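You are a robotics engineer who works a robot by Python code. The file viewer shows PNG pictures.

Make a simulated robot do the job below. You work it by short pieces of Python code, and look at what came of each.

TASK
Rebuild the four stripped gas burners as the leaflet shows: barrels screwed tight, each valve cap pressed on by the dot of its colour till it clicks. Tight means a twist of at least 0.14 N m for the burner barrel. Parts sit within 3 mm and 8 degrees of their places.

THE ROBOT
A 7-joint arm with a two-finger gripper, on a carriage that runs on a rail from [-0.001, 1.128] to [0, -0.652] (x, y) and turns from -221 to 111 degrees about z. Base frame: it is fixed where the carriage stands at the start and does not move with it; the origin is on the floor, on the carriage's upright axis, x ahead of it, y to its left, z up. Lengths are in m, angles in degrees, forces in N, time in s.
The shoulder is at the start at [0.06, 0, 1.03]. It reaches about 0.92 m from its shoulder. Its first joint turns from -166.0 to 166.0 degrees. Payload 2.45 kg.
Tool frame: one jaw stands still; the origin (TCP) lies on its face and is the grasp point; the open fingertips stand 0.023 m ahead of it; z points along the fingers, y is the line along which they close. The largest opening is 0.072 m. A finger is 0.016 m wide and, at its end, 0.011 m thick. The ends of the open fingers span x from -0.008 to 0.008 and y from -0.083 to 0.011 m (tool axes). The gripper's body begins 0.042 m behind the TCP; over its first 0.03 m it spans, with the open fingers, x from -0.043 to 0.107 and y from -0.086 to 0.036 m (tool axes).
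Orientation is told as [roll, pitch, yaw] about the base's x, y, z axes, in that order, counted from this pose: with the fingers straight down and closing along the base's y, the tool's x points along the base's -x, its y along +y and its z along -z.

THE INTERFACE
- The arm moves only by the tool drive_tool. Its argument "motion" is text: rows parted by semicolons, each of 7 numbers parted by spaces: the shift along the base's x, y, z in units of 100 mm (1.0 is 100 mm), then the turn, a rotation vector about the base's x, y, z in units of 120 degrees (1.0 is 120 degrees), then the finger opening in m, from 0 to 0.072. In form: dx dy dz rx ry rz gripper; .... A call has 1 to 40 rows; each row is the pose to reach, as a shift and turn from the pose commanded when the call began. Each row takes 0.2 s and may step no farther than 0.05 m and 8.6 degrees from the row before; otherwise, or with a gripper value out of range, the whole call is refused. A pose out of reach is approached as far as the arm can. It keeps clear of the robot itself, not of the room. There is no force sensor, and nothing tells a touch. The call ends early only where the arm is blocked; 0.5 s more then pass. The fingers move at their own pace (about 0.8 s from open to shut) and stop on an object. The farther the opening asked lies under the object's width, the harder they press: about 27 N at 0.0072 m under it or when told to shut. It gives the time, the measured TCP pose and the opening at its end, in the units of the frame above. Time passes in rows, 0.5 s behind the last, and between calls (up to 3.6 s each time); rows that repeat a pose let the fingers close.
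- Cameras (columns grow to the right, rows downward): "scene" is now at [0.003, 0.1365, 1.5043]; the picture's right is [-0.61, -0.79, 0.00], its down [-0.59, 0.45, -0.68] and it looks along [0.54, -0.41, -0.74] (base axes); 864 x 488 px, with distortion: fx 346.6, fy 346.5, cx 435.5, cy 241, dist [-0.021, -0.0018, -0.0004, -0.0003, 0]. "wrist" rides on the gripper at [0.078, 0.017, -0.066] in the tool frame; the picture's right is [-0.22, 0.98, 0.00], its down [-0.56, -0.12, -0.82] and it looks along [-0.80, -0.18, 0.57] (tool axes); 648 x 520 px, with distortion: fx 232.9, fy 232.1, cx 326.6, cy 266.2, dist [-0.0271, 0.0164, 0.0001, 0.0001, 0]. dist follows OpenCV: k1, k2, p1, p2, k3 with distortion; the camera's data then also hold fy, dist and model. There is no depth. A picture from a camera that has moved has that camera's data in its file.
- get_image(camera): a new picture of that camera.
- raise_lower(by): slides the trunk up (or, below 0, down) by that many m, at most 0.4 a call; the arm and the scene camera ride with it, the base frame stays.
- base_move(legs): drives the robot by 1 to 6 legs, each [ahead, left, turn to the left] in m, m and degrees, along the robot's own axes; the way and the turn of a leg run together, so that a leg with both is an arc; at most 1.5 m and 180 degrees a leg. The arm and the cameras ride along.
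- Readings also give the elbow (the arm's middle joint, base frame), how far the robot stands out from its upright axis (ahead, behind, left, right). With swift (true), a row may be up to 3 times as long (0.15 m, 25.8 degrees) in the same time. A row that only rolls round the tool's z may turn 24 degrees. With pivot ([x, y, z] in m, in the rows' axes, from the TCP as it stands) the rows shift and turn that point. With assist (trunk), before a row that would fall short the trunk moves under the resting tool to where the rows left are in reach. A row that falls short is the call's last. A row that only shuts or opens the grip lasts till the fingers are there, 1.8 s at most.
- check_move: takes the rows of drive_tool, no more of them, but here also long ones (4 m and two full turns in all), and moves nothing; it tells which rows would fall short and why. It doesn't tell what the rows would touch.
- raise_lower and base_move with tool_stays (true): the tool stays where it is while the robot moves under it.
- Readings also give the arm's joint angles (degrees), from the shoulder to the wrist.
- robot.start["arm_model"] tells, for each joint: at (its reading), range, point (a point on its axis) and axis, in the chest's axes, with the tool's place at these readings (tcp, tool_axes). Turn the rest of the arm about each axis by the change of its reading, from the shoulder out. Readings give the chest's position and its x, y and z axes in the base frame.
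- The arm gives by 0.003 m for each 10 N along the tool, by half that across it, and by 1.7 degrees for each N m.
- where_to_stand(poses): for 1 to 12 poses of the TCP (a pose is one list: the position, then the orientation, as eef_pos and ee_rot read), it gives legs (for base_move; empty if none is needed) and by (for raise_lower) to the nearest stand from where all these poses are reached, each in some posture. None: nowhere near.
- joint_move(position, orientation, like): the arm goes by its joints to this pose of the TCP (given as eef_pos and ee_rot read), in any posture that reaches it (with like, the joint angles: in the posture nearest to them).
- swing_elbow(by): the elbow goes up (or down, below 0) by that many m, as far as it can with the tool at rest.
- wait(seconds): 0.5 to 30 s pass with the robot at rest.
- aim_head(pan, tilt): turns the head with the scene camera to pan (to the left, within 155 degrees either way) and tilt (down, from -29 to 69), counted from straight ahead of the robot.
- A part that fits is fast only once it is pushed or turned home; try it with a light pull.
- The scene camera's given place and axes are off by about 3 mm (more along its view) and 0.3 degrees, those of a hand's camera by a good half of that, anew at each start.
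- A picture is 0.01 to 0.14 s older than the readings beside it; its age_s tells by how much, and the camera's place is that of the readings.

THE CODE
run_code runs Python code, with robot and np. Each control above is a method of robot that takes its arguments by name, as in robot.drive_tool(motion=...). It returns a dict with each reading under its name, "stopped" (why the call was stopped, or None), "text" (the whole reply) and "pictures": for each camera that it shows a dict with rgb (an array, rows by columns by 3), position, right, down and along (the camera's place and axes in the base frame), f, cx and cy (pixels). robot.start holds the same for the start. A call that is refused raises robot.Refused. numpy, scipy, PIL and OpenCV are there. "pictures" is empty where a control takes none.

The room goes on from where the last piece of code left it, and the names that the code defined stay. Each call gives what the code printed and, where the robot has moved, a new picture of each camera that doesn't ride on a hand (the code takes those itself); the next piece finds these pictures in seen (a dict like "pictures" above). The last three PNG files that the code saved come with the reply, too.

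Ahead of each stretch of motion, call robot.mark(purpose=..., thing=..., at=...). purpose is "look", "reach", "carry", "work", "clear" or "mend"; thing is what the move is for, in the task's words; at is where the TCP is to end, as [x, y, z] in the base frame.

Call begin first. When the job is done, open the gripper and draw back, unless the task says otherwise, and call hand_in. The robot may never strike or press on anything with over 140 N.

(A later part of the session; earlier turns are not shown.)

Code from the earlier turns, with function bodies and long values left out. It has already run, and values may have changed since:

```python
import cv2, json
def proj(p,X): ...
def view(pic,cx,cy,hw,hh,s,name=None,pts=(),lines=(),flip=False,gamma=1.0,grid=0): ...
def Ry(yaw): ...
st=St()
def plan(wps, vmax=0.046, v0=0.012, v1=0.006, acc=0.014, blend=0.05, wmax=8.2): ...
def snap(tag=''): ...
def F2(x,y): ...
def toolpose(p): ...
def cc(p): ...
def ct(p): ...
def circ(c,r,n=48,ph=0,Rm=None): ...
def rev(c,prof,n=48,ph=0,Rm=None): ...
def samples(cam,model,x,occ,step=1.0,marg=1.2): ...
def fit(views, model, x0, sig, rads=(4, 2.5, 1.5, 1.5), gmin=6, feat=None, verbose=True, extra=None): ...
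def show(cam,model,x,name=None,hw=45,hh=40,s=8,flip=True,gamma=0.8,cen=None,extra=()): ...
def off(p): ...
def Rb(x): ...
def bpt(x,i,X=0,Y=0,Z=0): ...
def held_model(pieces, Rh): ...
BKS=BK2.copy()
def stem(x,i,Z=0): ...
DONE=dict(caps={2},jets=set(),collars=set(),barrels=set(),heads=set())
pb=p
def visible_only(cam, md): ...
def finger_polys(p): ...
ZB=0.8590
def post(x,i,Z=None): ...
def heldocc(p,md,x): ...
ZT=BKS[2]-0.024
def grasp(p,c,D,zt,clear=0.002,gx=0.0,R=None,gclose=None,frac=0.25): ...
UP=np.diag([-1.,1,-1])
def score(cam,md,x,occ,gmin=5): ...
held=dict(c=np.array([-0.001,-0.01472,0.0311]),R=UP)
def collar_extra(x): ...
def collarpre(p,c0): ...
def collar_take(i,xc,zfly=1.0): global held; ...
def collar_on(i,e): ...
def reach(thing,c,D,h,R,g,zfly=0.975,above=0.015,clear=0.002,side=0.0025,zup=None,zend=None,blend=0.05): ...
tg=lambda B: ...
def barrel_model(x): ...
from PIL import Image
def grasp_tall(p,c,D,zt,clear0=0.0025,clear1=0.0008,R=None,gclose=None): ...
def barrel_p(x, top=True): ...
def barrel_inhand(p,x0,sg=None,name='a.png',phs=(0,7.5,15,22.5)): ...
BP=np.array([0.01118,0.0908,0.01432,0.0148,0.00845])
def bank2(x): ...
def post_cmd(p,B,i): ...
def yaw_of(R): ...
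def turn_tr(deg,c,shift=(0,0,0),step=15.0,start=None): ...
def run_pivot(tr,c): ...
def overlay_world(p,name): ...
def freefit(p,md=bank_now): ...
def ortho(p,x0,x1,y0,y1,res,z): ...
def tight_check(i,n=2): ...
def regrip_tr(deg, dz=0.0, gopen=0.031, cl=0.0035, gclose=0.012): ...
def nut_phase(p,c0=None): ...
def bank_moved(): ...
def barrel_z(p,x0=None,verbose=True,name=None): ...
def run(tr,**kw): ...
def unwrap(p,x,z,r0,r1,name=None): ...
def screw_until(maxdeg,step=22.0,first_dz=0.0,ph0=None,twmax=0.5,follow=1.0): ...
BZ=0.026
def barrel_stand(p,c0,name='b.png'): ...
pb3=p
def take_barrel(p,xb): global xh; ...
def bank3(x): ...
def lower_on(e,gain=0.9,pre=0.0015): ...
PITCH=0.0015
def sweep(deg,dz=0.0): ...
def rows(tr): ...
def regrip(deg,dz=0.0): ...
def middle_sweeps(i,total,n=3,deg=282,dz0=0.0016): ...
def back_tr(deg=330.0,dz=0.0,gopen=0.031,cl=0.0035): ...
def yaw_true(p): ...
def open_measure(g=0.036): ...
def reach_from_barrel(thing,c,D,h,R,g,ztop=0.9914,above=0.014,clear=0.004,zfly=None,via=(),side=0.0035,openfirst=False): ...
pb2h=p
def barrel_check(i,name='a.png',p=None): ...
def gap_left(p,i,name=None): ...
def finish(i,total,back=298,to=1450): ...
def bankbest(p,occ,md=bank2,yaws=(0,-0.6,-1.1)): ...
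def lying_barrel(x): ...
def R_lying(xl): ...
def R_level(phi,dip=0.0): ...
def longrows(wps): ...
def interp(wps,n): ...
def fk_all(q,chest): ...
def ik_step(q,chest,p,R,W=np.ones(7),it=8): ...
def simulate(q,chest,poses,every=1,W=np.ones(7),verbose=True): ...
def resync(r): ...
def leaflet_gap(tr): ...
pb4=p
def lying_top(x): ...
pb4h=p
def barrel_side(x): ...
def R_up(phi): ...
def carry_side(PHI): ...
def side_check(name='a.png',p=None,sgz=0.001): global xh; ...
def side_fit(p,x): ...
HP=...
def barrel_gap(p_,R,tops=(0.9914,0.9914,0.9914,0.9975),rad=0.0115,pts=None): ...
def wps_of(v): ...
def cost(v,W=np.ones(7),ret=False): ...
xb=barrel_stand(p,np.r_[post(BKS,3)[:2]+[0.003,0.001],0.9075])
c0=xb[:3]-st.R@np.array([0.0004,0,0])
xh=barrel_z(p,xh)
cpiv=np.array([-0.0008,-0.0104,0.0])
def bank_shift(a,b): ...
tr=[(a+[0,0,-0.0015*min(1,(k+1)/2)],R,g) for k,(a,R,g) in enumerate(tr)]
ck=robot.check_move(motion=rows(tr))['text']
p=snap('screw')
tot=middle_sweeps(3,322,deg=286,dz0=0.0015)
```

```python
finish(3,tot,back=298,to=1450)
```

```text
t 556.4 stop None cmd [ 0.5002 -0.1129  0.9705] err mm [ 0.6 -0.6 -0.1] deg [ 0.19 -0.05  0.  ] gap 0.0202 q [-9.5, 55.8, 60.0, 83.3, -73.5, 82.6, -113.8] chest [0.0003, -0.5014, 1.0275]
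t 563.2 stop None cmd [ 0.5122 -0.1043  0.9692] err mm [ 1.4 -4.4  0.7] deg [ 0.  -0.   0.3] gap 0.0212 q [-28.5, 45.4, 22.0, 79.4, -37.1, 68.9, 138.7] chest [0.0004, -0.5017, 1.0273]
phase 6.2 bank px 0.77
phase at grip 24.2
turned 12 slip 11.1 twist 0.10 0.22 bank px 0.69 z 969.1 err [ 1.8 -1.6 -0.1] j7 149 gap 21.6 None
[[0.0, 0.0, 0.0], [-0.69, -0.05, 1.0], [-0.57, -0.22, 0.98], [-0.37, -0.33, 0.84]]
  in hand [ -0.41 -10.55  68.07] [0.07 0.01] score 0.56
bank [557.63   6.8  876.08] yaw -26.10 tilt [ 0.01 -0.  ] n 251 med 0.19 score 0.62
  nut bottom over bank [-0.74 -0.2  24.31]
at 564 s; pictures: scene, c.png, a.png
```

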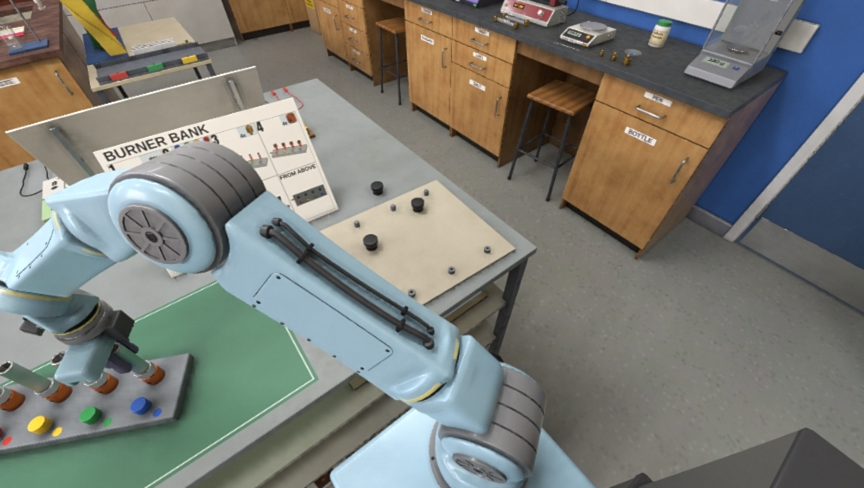

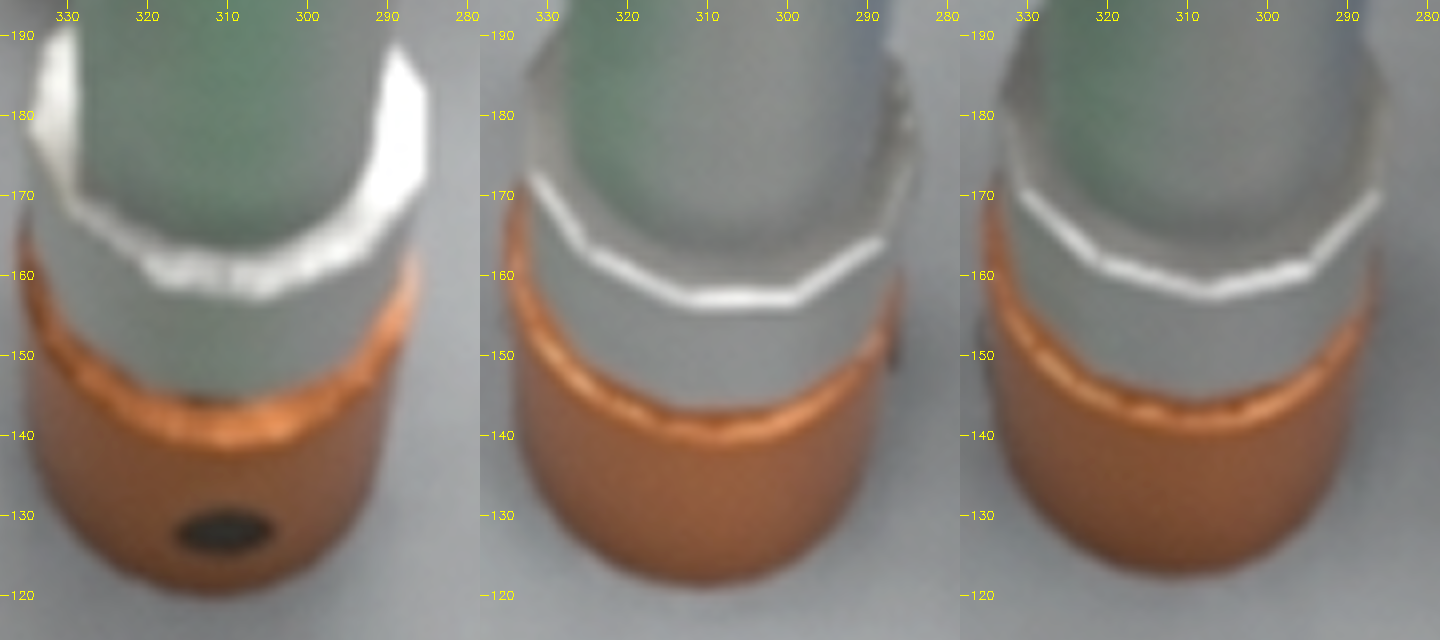

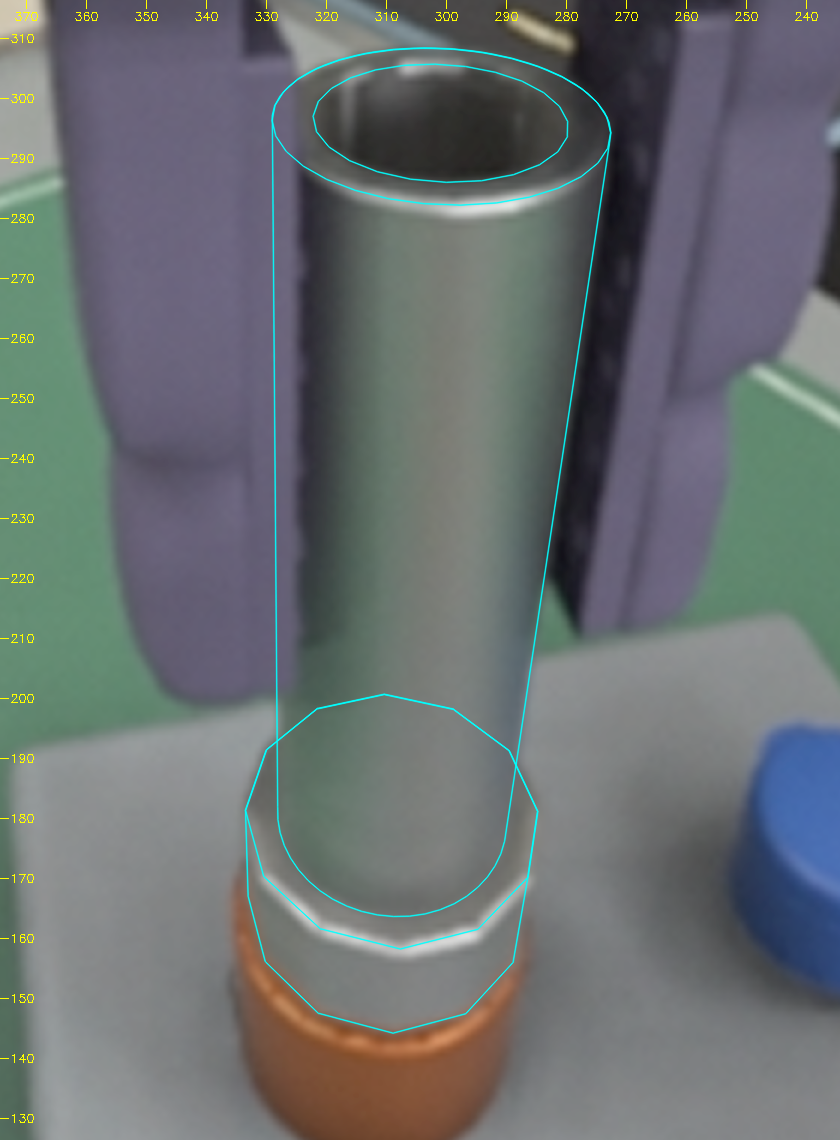

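```python
DONE['barrels'].add(3)
u=F2(395,695);A=view(pb4,u[0],u[1],50,50,7,flip=True,gamma=0.5,grid=10)
u=F2(1110,615);B=view(pb2h,u[0],u[1],50,50,7,flip=True,gamma=0.5,grid=10)
Image.fromarray(np.hstack([A,B])).save('a.png')
view(pb4h,324,260,324,260,2,'b.png',flip=True,gamma=0.6)
u=F2(375,565);A=view(pb,u[0],u[1],45,45,8,flip=True,gamma=0.5,grid=10)
u=F2(320,255);B=view(pb2h,u[0],u[1],30,30,12,flip=True,gamma=0.6,grid=10)
Image.fromarray(np.hstack([A,B])).save('c.png')
```

```text
at 564 s; pictures: a.png, b.png, c.png
```

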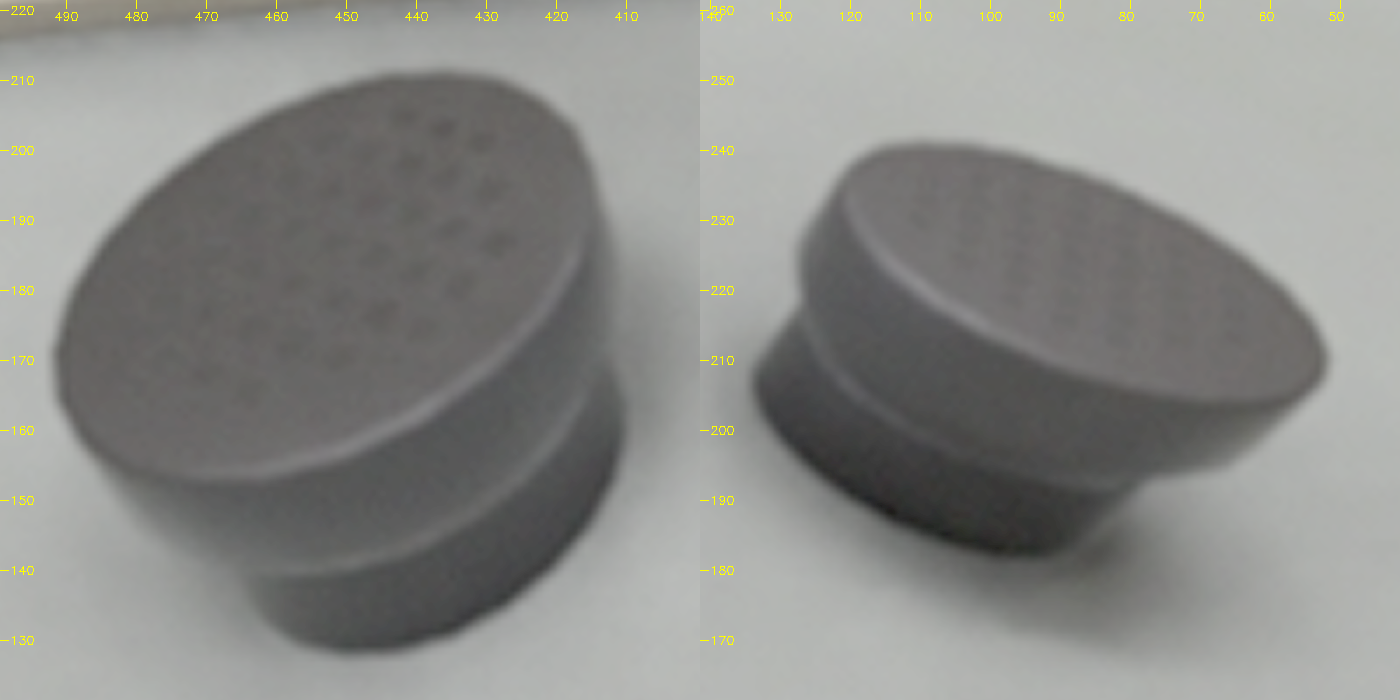

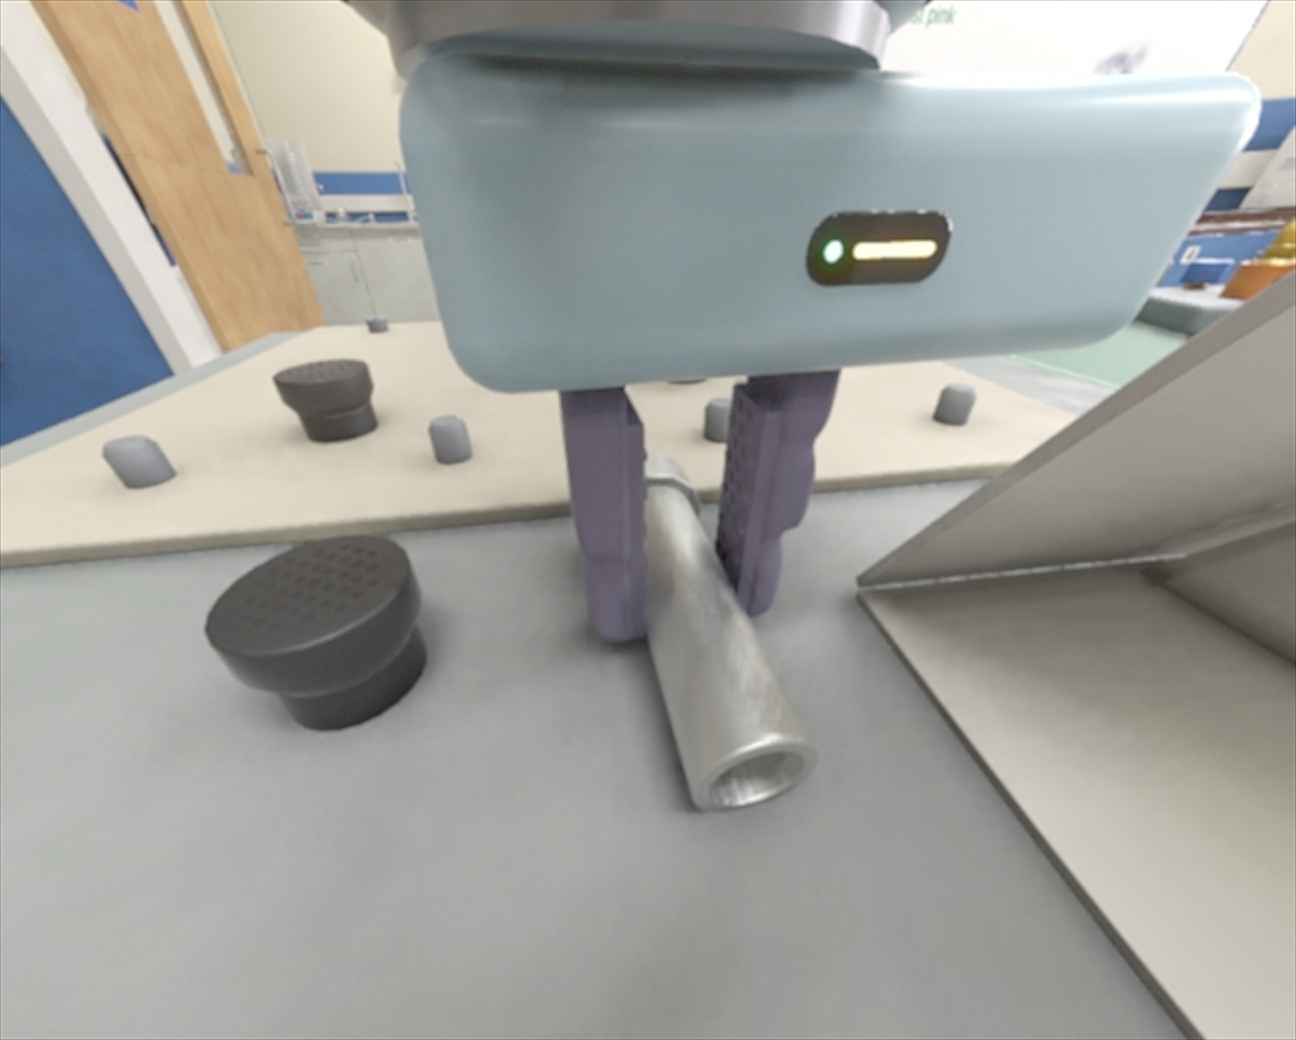

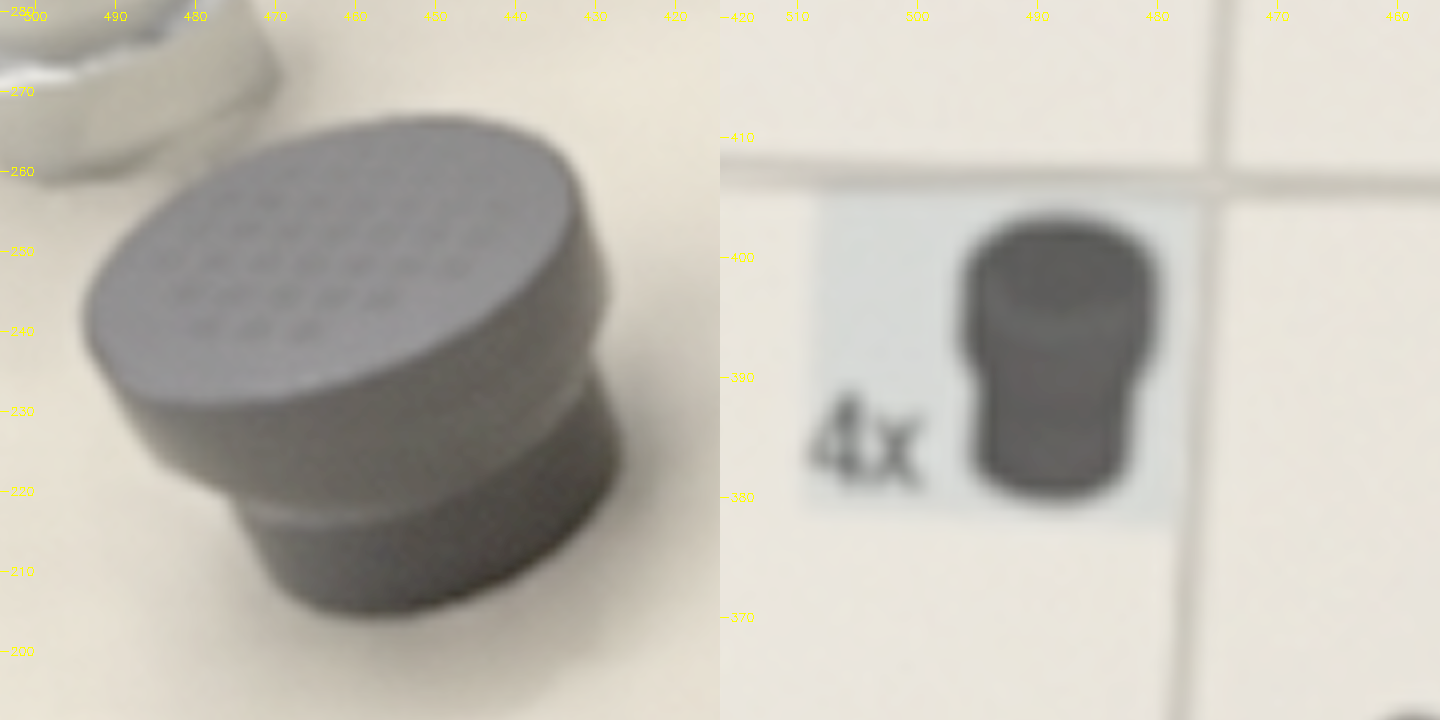

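```python
def head_p(x): # x,y,z0, rs,hs,rt,H
    rs,hs_,rt,H=x[3:7];c0=np.array(x[:3]);b=0.0005
    return [dict(X=rev(c0,[(rt-b,hs_),(rt,hs_+b),(rt,H-b),(rt-b,H)]),hid=[],use=lambda X,n:True),dict(X=rev(c0,[(rs-b,0),(rs,b),(rs,hs_)]),hid=[0])]
def head_p2(x):
    out=head_p(x);out[0]['hid']=[1] if False else [];return out
def head_fit(q,c0,free=False,name=None,occ=None,span=0.004,sz=0.0):
    c=cc(q);occ=finger_polys(q) if occ is None else occ;best=[]
    for d in [(a,b) for a in (-span,0,span) for b in (-span,0,span)]:
        try: x=fit([(c,occ)],head_p,np.r_[c0[0]+d[0],c0[1]+d[1],c0[2],HD],[.004,.004,sz]+([.001,.002,.001,.002] if free else [0]*4),rads=(5,3,2,1.5),gmin=8,verbose=False)
        except Exception: continue
        best.append((score(c,head_p,x,occ),x))
    sc_,x=min(best,key=lambda t:t[0]);print(np.round(x*1000,2),'score %.2f'%sc_,'cmd frame',np.round((x[:3]-off(q))*1000,1))
    head_fit.im=show(c,head_p,x,name,hw=60,hh=55,s=5,gamma=0.6);return x
HD=np.array([0.0145,0.016,0.018,0.028]);ims=[]
for q,c0 in ((pb4,[0.736,-0.712,ZT]),(pb4h,[0.736,-0.712,ZT]),(pb2h,[0.733,-0.712,ZT]),(pb,[0.441,-0.495,ZB]),(pb3,[0.596,-0.76,ZB]),(pb3,[0.553,-0.588,ZB])):
    x=head_fit(q,np.array(c0),True);ims.append(head_fit.im)
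Image.fromarray(np.vstack([np.hstack(ims[:3]),np.hstack(ims[3:])])).save('a.png')
```

```text
[ 735.41 -715.14  850.61   14.65   15.48   17.76   28.23] score 0.25 cmd frame [ 729.9 -714.7  850.8]
[ 735.33 -713.99  850.61   14.55   17.75   17.78   28.2 ] score 0.30 cmd frame [ 731.1 -714.   850.6]
[ 732.12 -716.62  850.61   14.44   13.49   17.68   28.27] score 0.30 cmd frame [ 729.5 -715.5  849.8]
[ 440.95 -493.94  859.     14.54   14.21   17.74   28.22] score 0.25 cmd frame [ 440.6 -494.1  857.5]
[ 593.85 -762.5   859.     14.24   15.35   17.58   28.3 ] score 0.24 cmd frame [ 591.7 -762.   858.9]
[ 551.5  -591.01  859.     14.27   14.33   17.57   28.1 ] score 0.21 cmd frame [ 549.4 -590.5  858.9]
at 564 s; pictures: a.png
```

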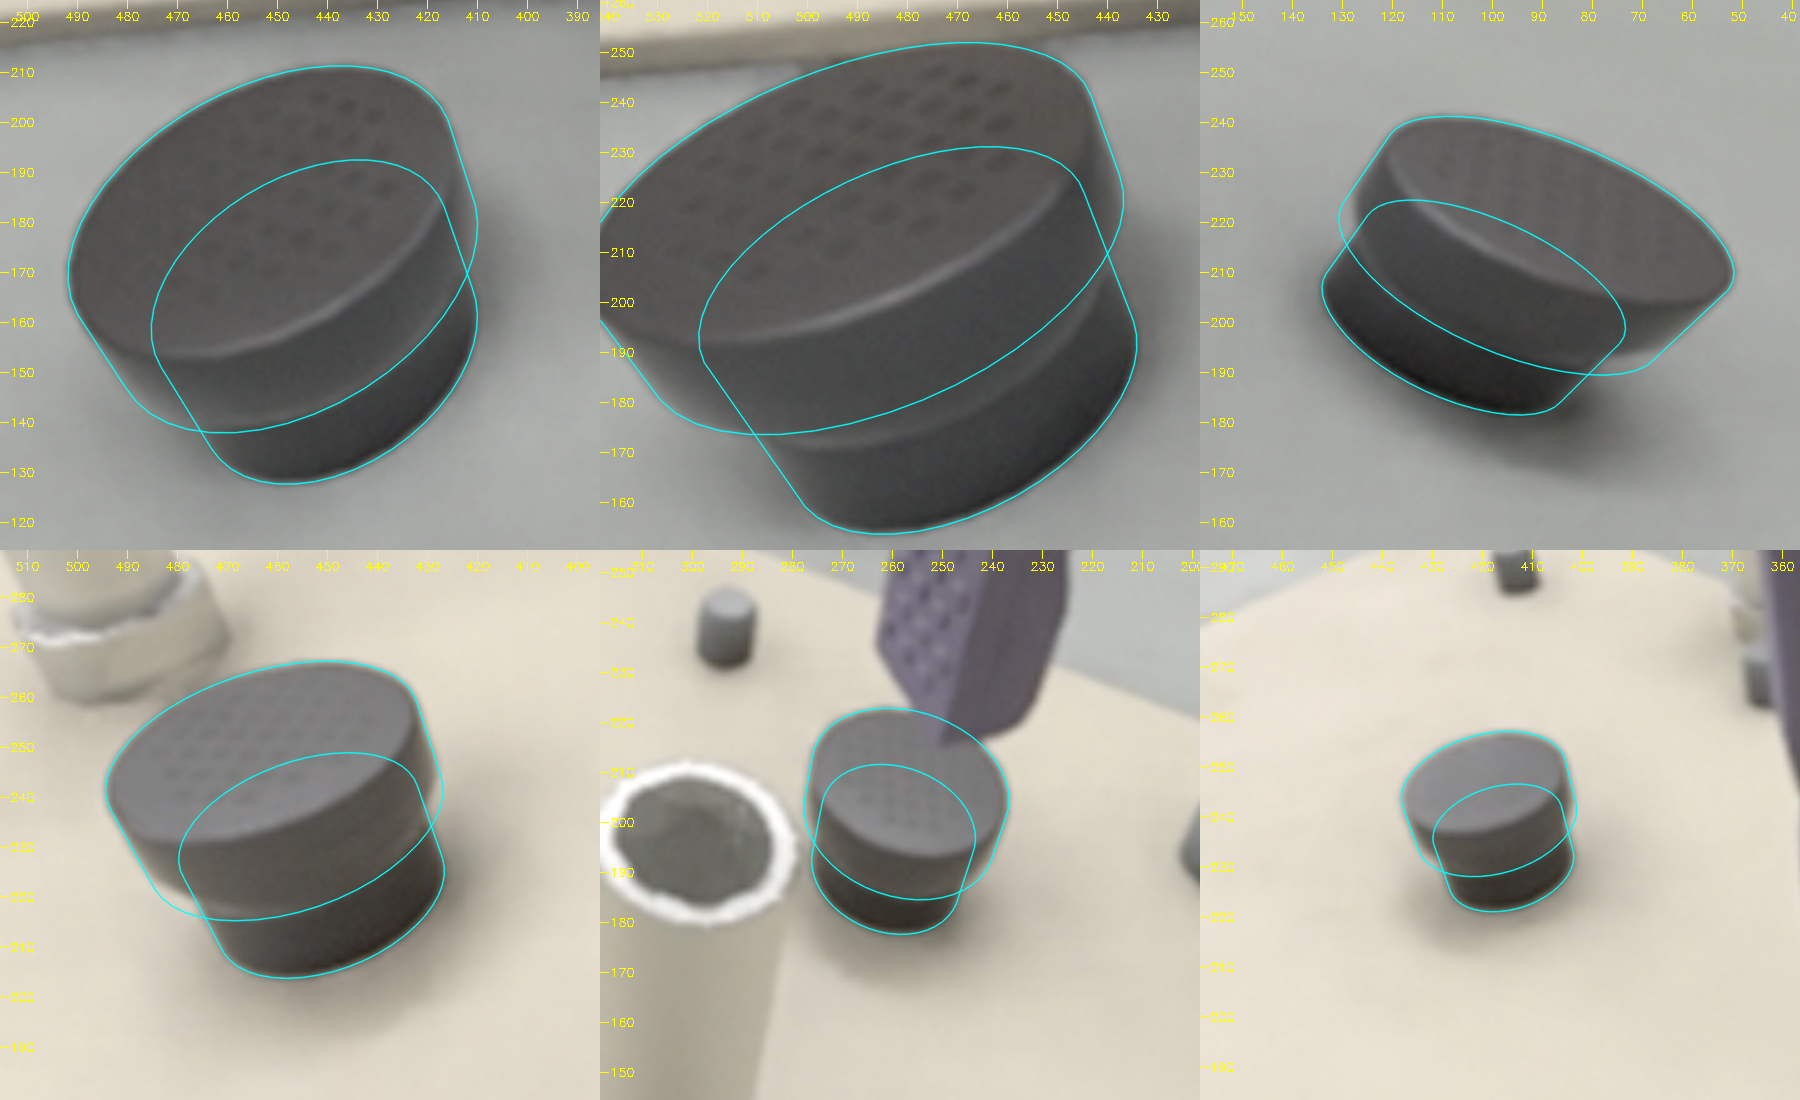

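```python
HD=np.array([0.0145,0.0177,0.01775,0.0282])
def head_p(x): # x,y,z0, rs,hs,rt,H
    rs,hs_,rt,H=x[3:7];c0=np.array(x[:3]);b=0.0005
    return [dict(X=rev(c0,[(rs,hs_-0.004),(rt,hs_),(rt,H-b),(rt-b,H)]),hid=[]),dict(X=rev(c0,[(rs-b,0),(rs,b),(rs,hs_-0.004)]),hid=[0])]
h4=np.array([0.7303,-0.7147,ZT])
print(yaw_of(st.R))
p=reach_from_barrel('burner head',h4,0.0355,0.0282,Ry(-20),0.047,above=0.014,clear=0.004,zfly=0.965,openfirst=True,via=[([0.56,-0.30,1.03],Ry(-85))])
xq=head_fit(p,h4+off(p),name='b.png',span=0.002,sz=0.0007);pt,Rt=toolpose(p);print('in tool',np.round(Rt.T@(xq[:3]-pt)*1000,2))
view(p,324,260,324,260,2,'a.png',flip=True,gamma=0.8);None
```

```text
-116.00000000000004
21 rows
t 568.9 stop None cmd [ 0.7377 -0.6943  0.9158] err mm [ 0.9 -2.  -0. ] deg [-0.03 -0.09 -0.3 ] gap 0.0469 q [25.1, 67.8, 28.9, 42.5, -53.7, 88.4, -11.0] chest [0.0002, -0.5016, 1.0291]
[ 730.52 -715.06  850.86   14.5    17.7    17.75   28.2 ] score 0.28 cmd frame [ 730.9 -712.2  850.5]
in tool [  0.29 -18.94  65.36]
at 569 s; pictures: scene, b.png, a.png
```

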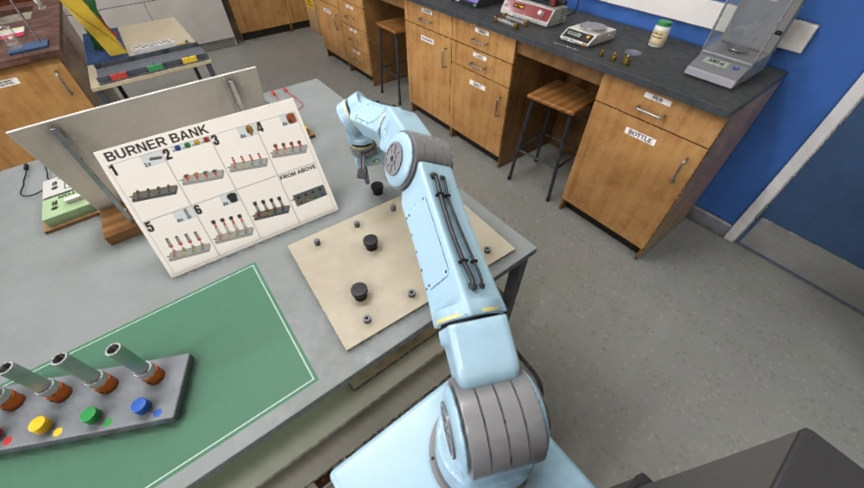

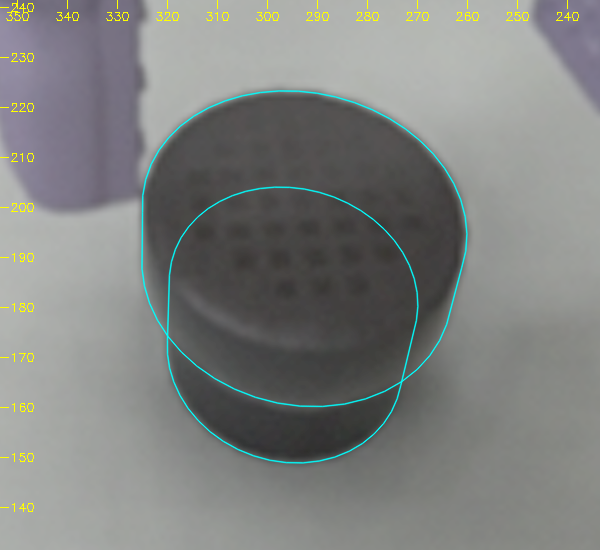

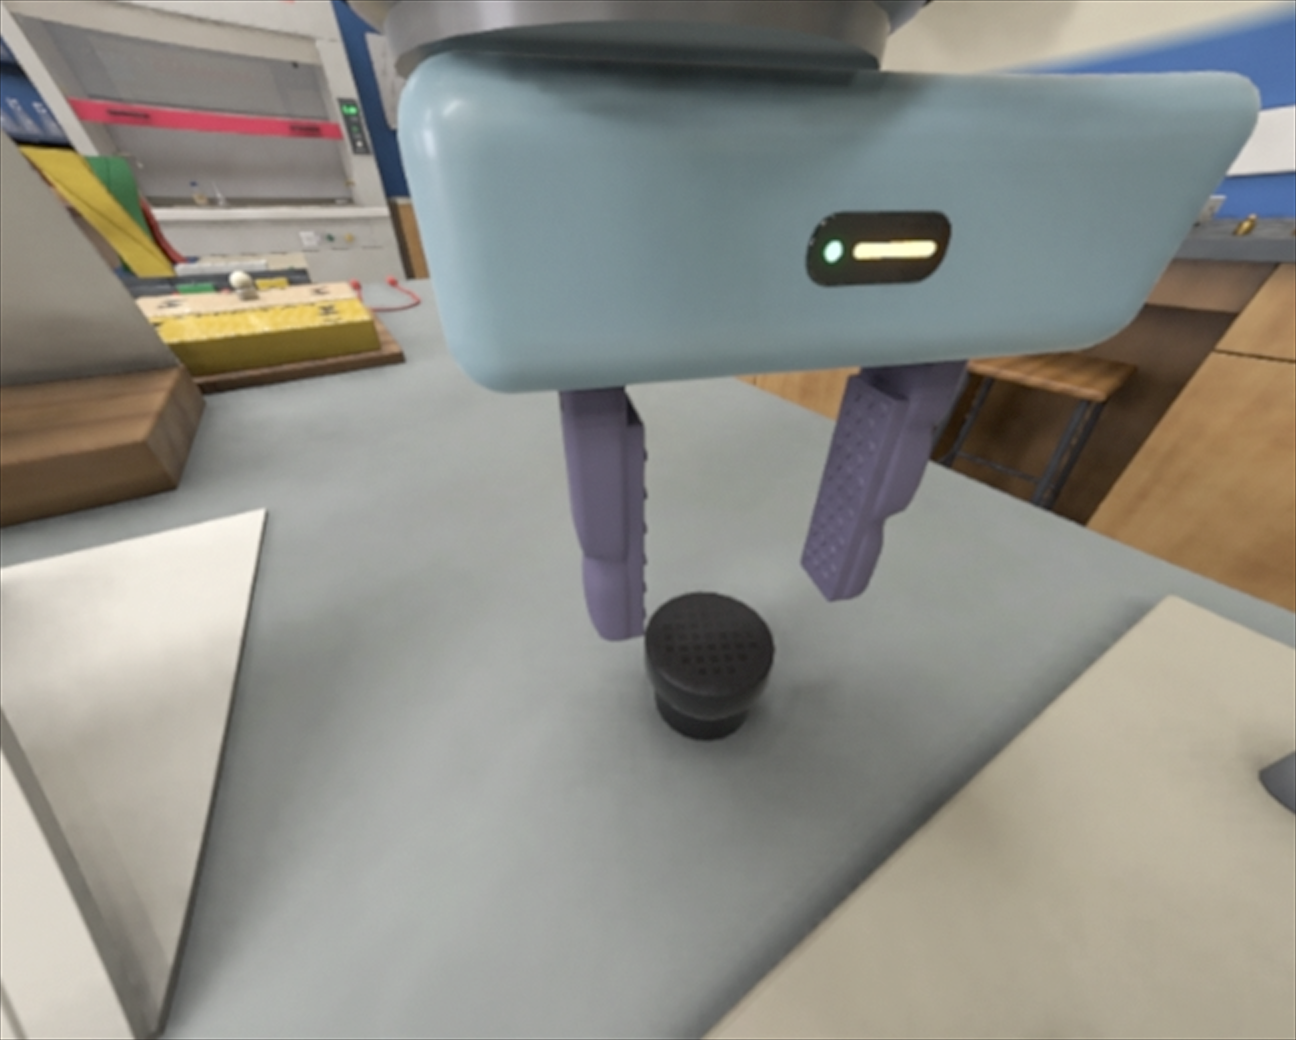

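```python
hh=held_model(head_p,UP)
def take_head(p,xq):
    global xh
    r=grasp(p,xq[:3],0.0355,0.011,clear=0.0022,gclose=0.024)
    p=snap('h_held');pt,Rt=toolpose(p);c0=Rt.T@(xq[:3]-pt);print('expected',np.round(c0*1000,2));g=p['gap']
    c=ct(p);occ=finger_polys(p);best=[]
    for dx in (-0.001,0,0.001):
      for dz in (-0.001,0.001):
        x=fit([(c,occ)],hh,np.r_[c0[0]+dx,-g/2+0.0002,c0[2]+dz,0,0,HD],[.0015,.0003,.0008,.008,.008,0,0,0,0],rads=(3,2,1.5,1.2),gmin=5,verbose=False);best.append((score(c,hh,x,occ),x,fit.sd.copy()))
    sc_,x,sd=min(best,key=lambda t:t[0]);print('in hand',np.round(x[:3]*1000,2),np.round(np.degrees(x[3:5]),2),'sd',np.round(sd[:3]*1000,2),np.round(np.degrees(sd[3:5]),2),'score %.2f'%sc_)
    show(c,hh,x,'a.png',hw=65,hh=60,s=7,gamma=0.6);xh=x;held['c']=x[:3].copy();return p
p=take_head(p,xq)
```

```text
t 570.9 stop None cmd [ 0.7377 -0.6934  0.8845] err mm [ 0.7 -0.5  0.6] deg [-0.07 -0.19 -0.3 ] gap 0.0341 q [25.2, 69.7, 28.7, 44.0, -52.9, 84.4, -8.7] chest [0.0002, -0.5016, 1.0291]
expected [  0.49 -19.55  34.53]
in hand [ -0.09 -16.96  34.18] [-0.19 -0.6 ] sd [0.09 0.06 0.07] [0.31 0.27] score 0.32
at 571 s; pictures: scene, a.png
```

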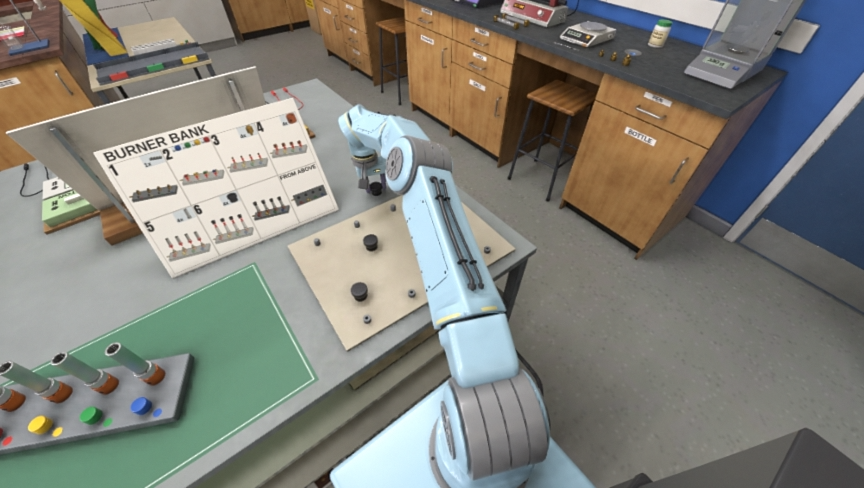

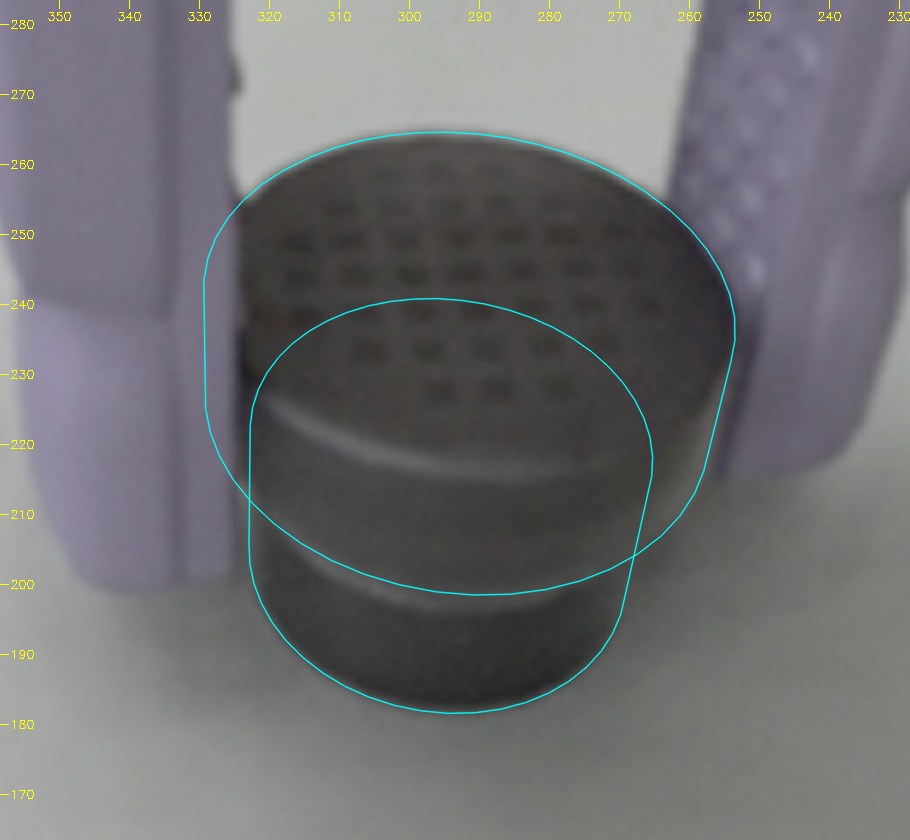

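```python
ZTOP=BZ+BP[1]
def bank4(x):
    out=bank2(x)
    for i in DONE['barrels']:
        if i not in DONE['heads']: out.append(dict(X=circ(bpt(x,i,Z=ZTOP),BP[4],24,Rm=Rb(x)),hid=[],k=('bore',i)))
    return out
def carry_head(i,R,dxy,via=(),zfly=1.05,gap=0.008):
    T=post(BKS,i,ZTOP+gap)+np.r_[dxy,0]-R@held['c']
    tr=plan([(np.r_[st.p[:2]+[-0.008,0],st.p[2]+0.09],)]+list(via)+[(np.r_[T[:2],max(zfly,T[2]+0.018)],R),(T,)],blend=0.04,v1=0.004,acc=0.011)
    ck=robot.check_move(motion=rows(tr))['text'];assert ck.startswith('every row'),ck
    pts=np.vstack([HP,rev(held['c'],[(0.0145,0)],16)])
    tops=[0.9914+(0.016 if k in DONE['heads'] else 0) for k in range(4)]
    g=[barrel_gap(a,Rr,tops,0.018,pts) for a,Rr,_ in tr];print(len(tr),np.round(np.array(g)*1000),leaflet_gap(tr).min());assert min(g)>0.005
    robot.mark(purpose='carry',thing='burner head',at=(T-[0,0,gap+0.012]).round(3).tolist())
    return run(tr)
def head_check(i,name='a.png',p=None):
    p=p or snap('head');c=cc(p)
    x=fit([(ct(p),finger_polys(p))],hh,xh,[.0005,.0002,.0004,.004,.004,0,0,0,0],rads=(2,1.5,1.2),gmin=5,verbose=False);print('in hand',np.round(x[:3]*1000,2),np.round(np.degrees(x[3:5]),2));head_check.x=x
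    occ=finger_polys(p)+heldocc(p,hh,x);pt,Rt=toolpose(p);best=[]
    sg=np.zeros(21);sg[:4]=[.003,.003,.002,.004];sg[19:]=0.003
    for d in [(a,b,cz) for a in (-.0015,0,.0015) for b in (-.0015,0,.0015) for cz in (0,0.0015)]:
        x0=BKS.copy();x0[:3]+=d;m=visible_only(c,bank4)
        B=fit([(c,occ)],m,x0,sg,rads=(3,2,1.5,1.2),verbose=False);best.append((score(c,m,B,occ),B,fit.med,fit.n))
        if len(best)>=6 and sum(abs(b[0]-min(q[0] for q in best))<0.004 for b in best)>=4: break
    best.sort(key=lambda t:t[0]);sc_,B,med,n=best[0];e=pt+Rt@x[:3]-post(B,i,ZTOP)
    print('bank',np.round(B[:3]*1000,2),'yaw %.2f'%np.degrees(B[3]),np.round(np.degrees(B[19:]),2),'scores',[round(b[0],3) for b in best[:5]],'med %.2f n %d'%(med,n),'\nhead bottom - barrel top',np.round(e*1000,2))
    ex=[(np.vstack([q,q[:1]]),(255,0,0)) for q in samples(c,visible_only(c,bank4),B,[])[1]]
    show(ct(p),hh,x,name,hw=60,hh=75,s=6,cen=(297,195),extra=ex,gamma=0.7)
    view(p,324,190,324,190,2,'b.png',flip=True,gamma=0.8,lines=ex)
    return p,B,e
r=carry_head(2,Ry(-25),[-0.0005,0.001],via=[([0.62,-0.35,1.04],)])
p,B,e=head_check(2)
```

```text
21 [521. 520. 512. 475. 432. 389. 347. 306. 266. 227. 190. 154. 122. 101.  89.  55.  32.  28.  24.  17.   8.] 80.0
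t 575.5 stop None cmd [ 0.5433 -0.0152  1.0336] err mm [ 3.1 -2.5  1.1] deg [-0.04 -0.09 -0.2 ] gap 0.0341 q [-35.8, 58.2, 29.0, 41.6, -56.1, 101.6, 48.3] chest [0.0003, -0.5016, 1.0288]
in hand [ -0.09 -16.95  34.13] [-0.45 -0.36]
bank [554.33   4.75 874.81] yaw -25.22 [-0.28 -0.1 ] scores [0.377, 0.377, 0.377, 0.378, 0.378] med 0.20 n 1477 
head bottom - barrel top [ 1.43 -1.69  9.44]
at 575 s; pictures: scene, a.png, b.png
```

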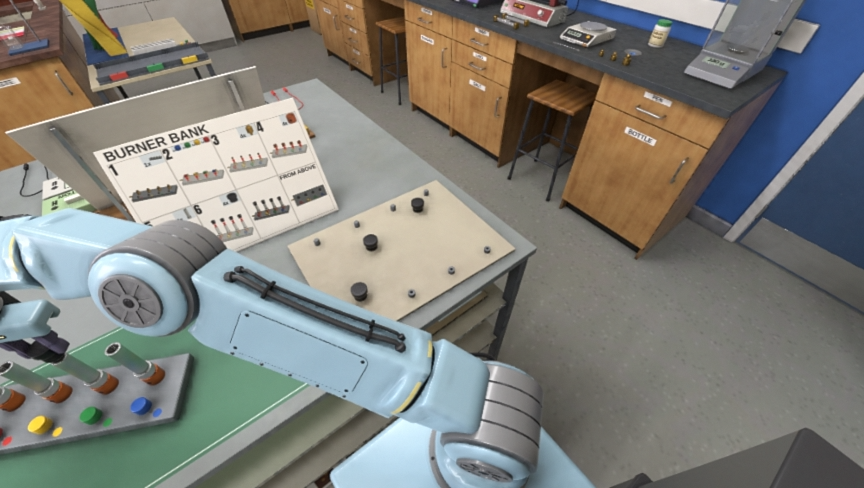

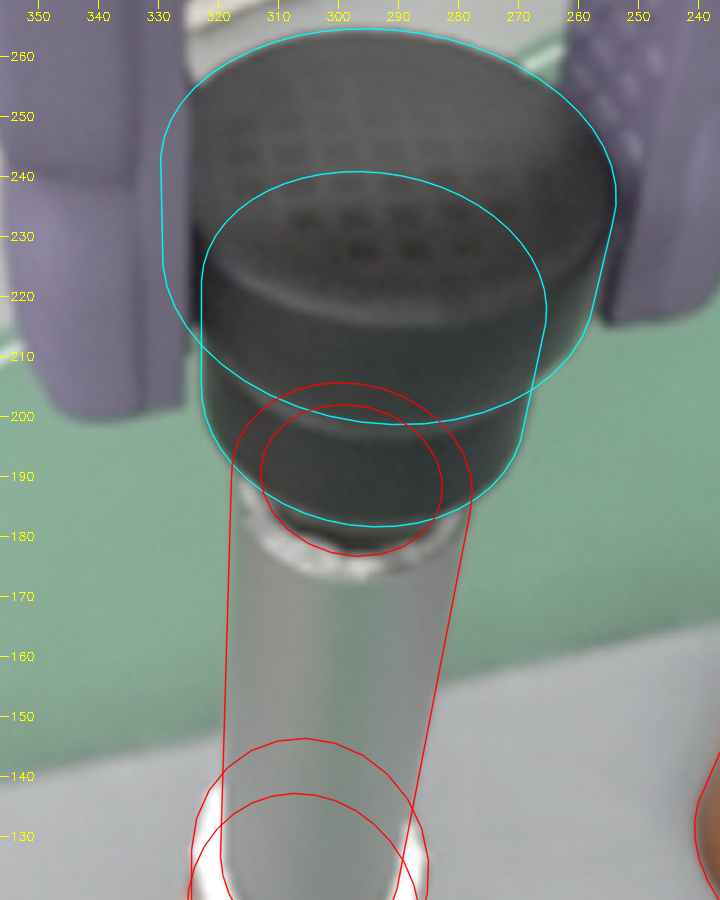

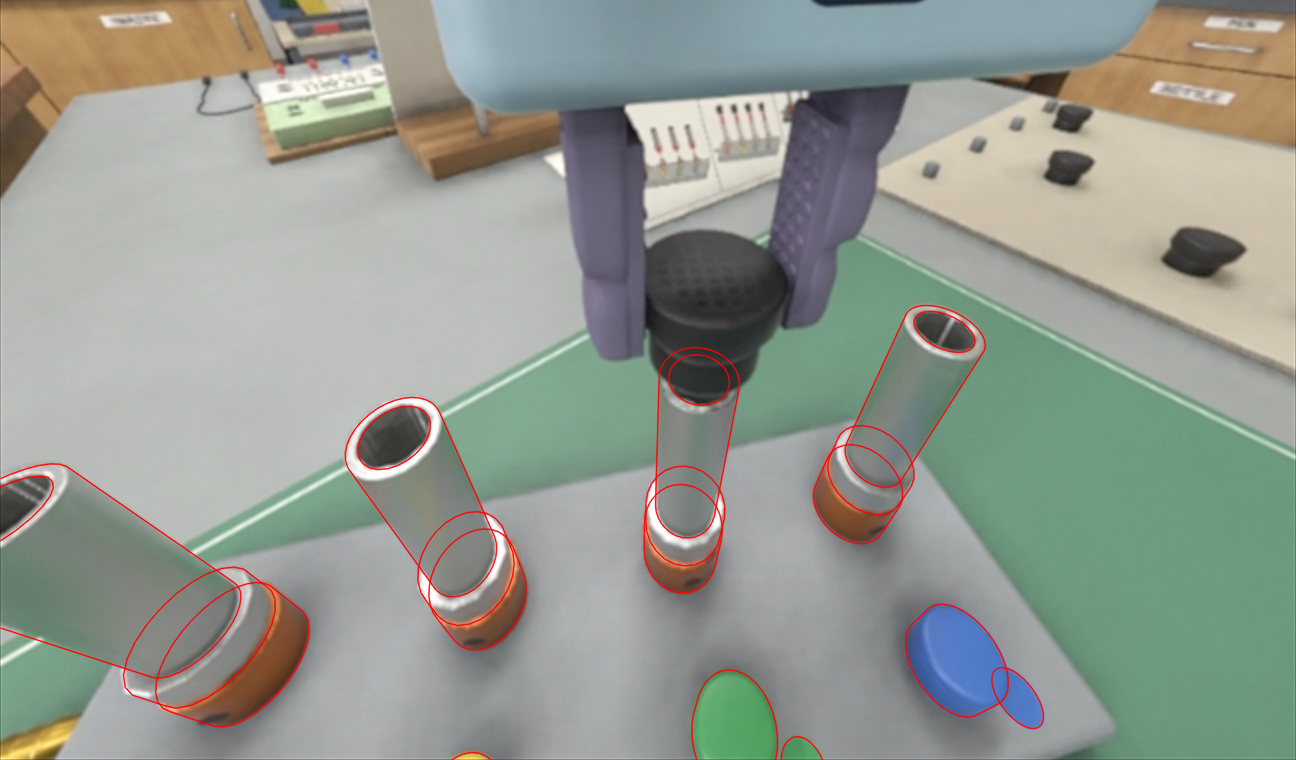

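```python
c_=st.p+[-0.75*e[0],-0.75*e[1],0]
r=run([(c_+[0,0,-d],st.R,st.g) for d in (0.0015,0.004,e[2]-0.003)])
p,B,e=head_check(2)
```

```text
t 576.3 stop None cmd [ 0.5423 -0.0139  1.0271] err mm [ 3.1 -2.6  0.3] deg [-0.09  0.04 -0.2 ] gap 0.0341 q [-35.6, 58.4, 29.2, 42.9, -55.6, 100.0, 49.5] chest [0.0002, -0.5015, 1.0288]
in hand [ -0.16 -16.98  34.17] [-0.42 -0.34]
bank [553.64   5.08 874.23] yaw -25.27 [-0.3   0.01] scores [0.357, 0.357, 0.357, 0.358, 0.359] med 0.20 n 1531 
head bottom - barrel top [ 0.14 -0.42  2.36]
at 576 s; pictures: scene, a.png, b.png
```

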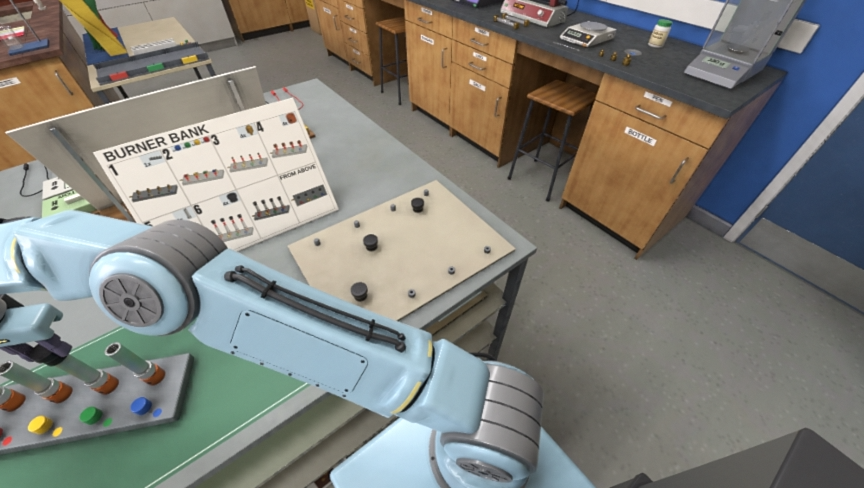

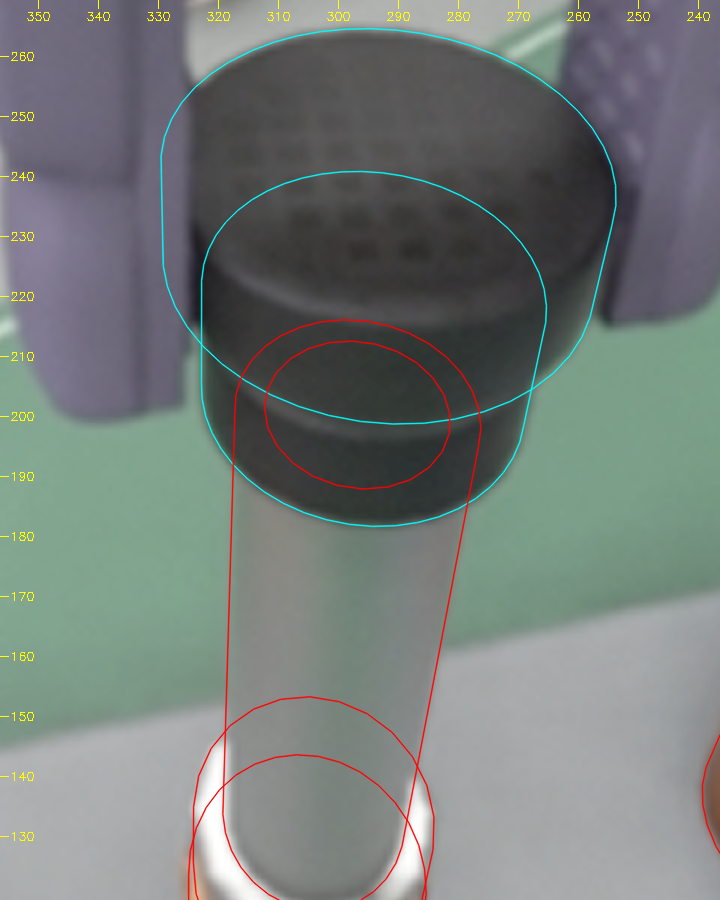

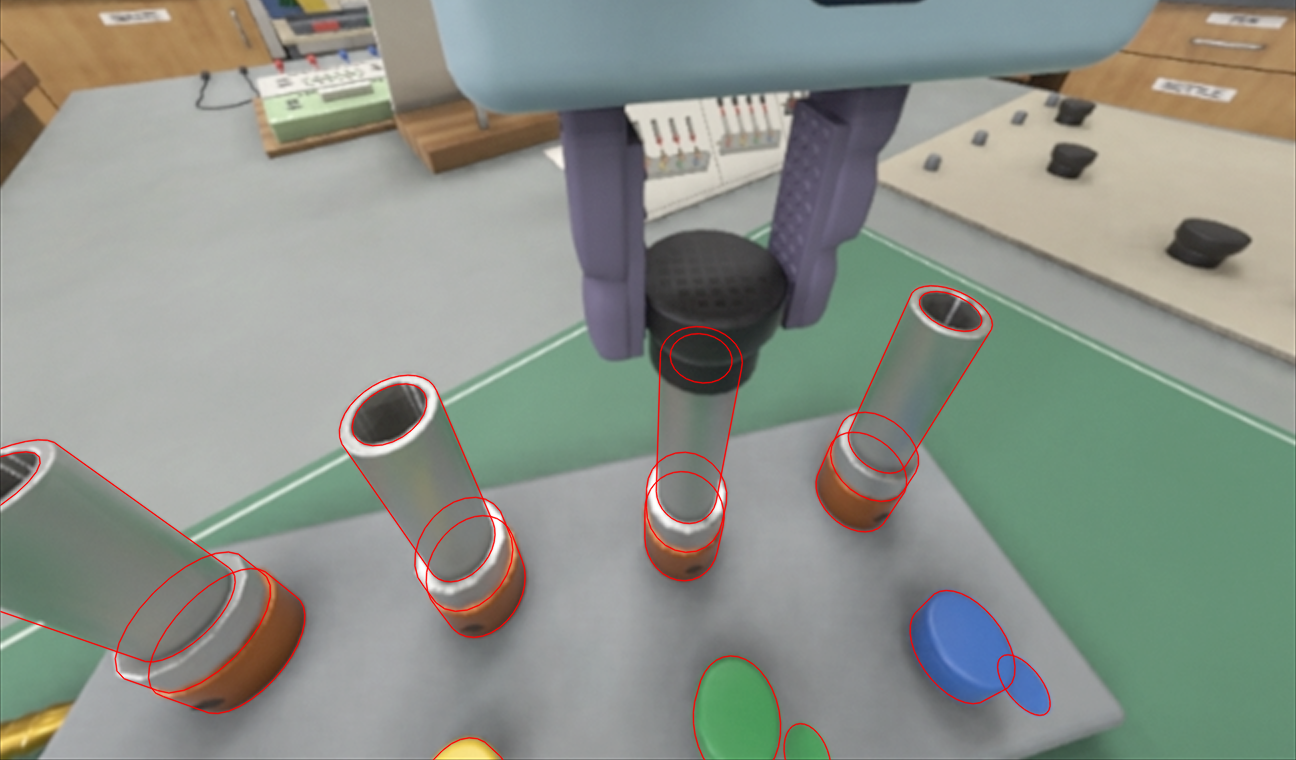

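```python
c_=st.p+[-0.0001,0.0003,0]
r=run([(c_+[0,0,-d],st.R,st.g) for d in (0.0015,0.0035,0.006,0.0085)])
p,B,e=head_check(2)
```

```text
t 577.5 stop None cmd [ 0.5422 -0.0136  1.0186] err mm [ 1.3 -3.9  1.7] deg [-0.04 -0.09 -0.2 ] gap 0.0341 q [-35.4, 58.4, 29.4, 44.4, -55.1, 98.2, 50.8] chest [0.0003, -0.5016, 1.0288]
in hand [ -0.15 -16.97  34.15] [-0.43 -0.35]
bank [553.02   4.76 874.91] yaw -25.14 [-0.19  0.06] scores [0.345, 0.345, 0.345, 0.345, 0.346] med 0.19 n 1553 
head bottom - barrel top [-1.1  -0.19 -5.82]
at 577 s; pictures: scene, a.png, b.png
```

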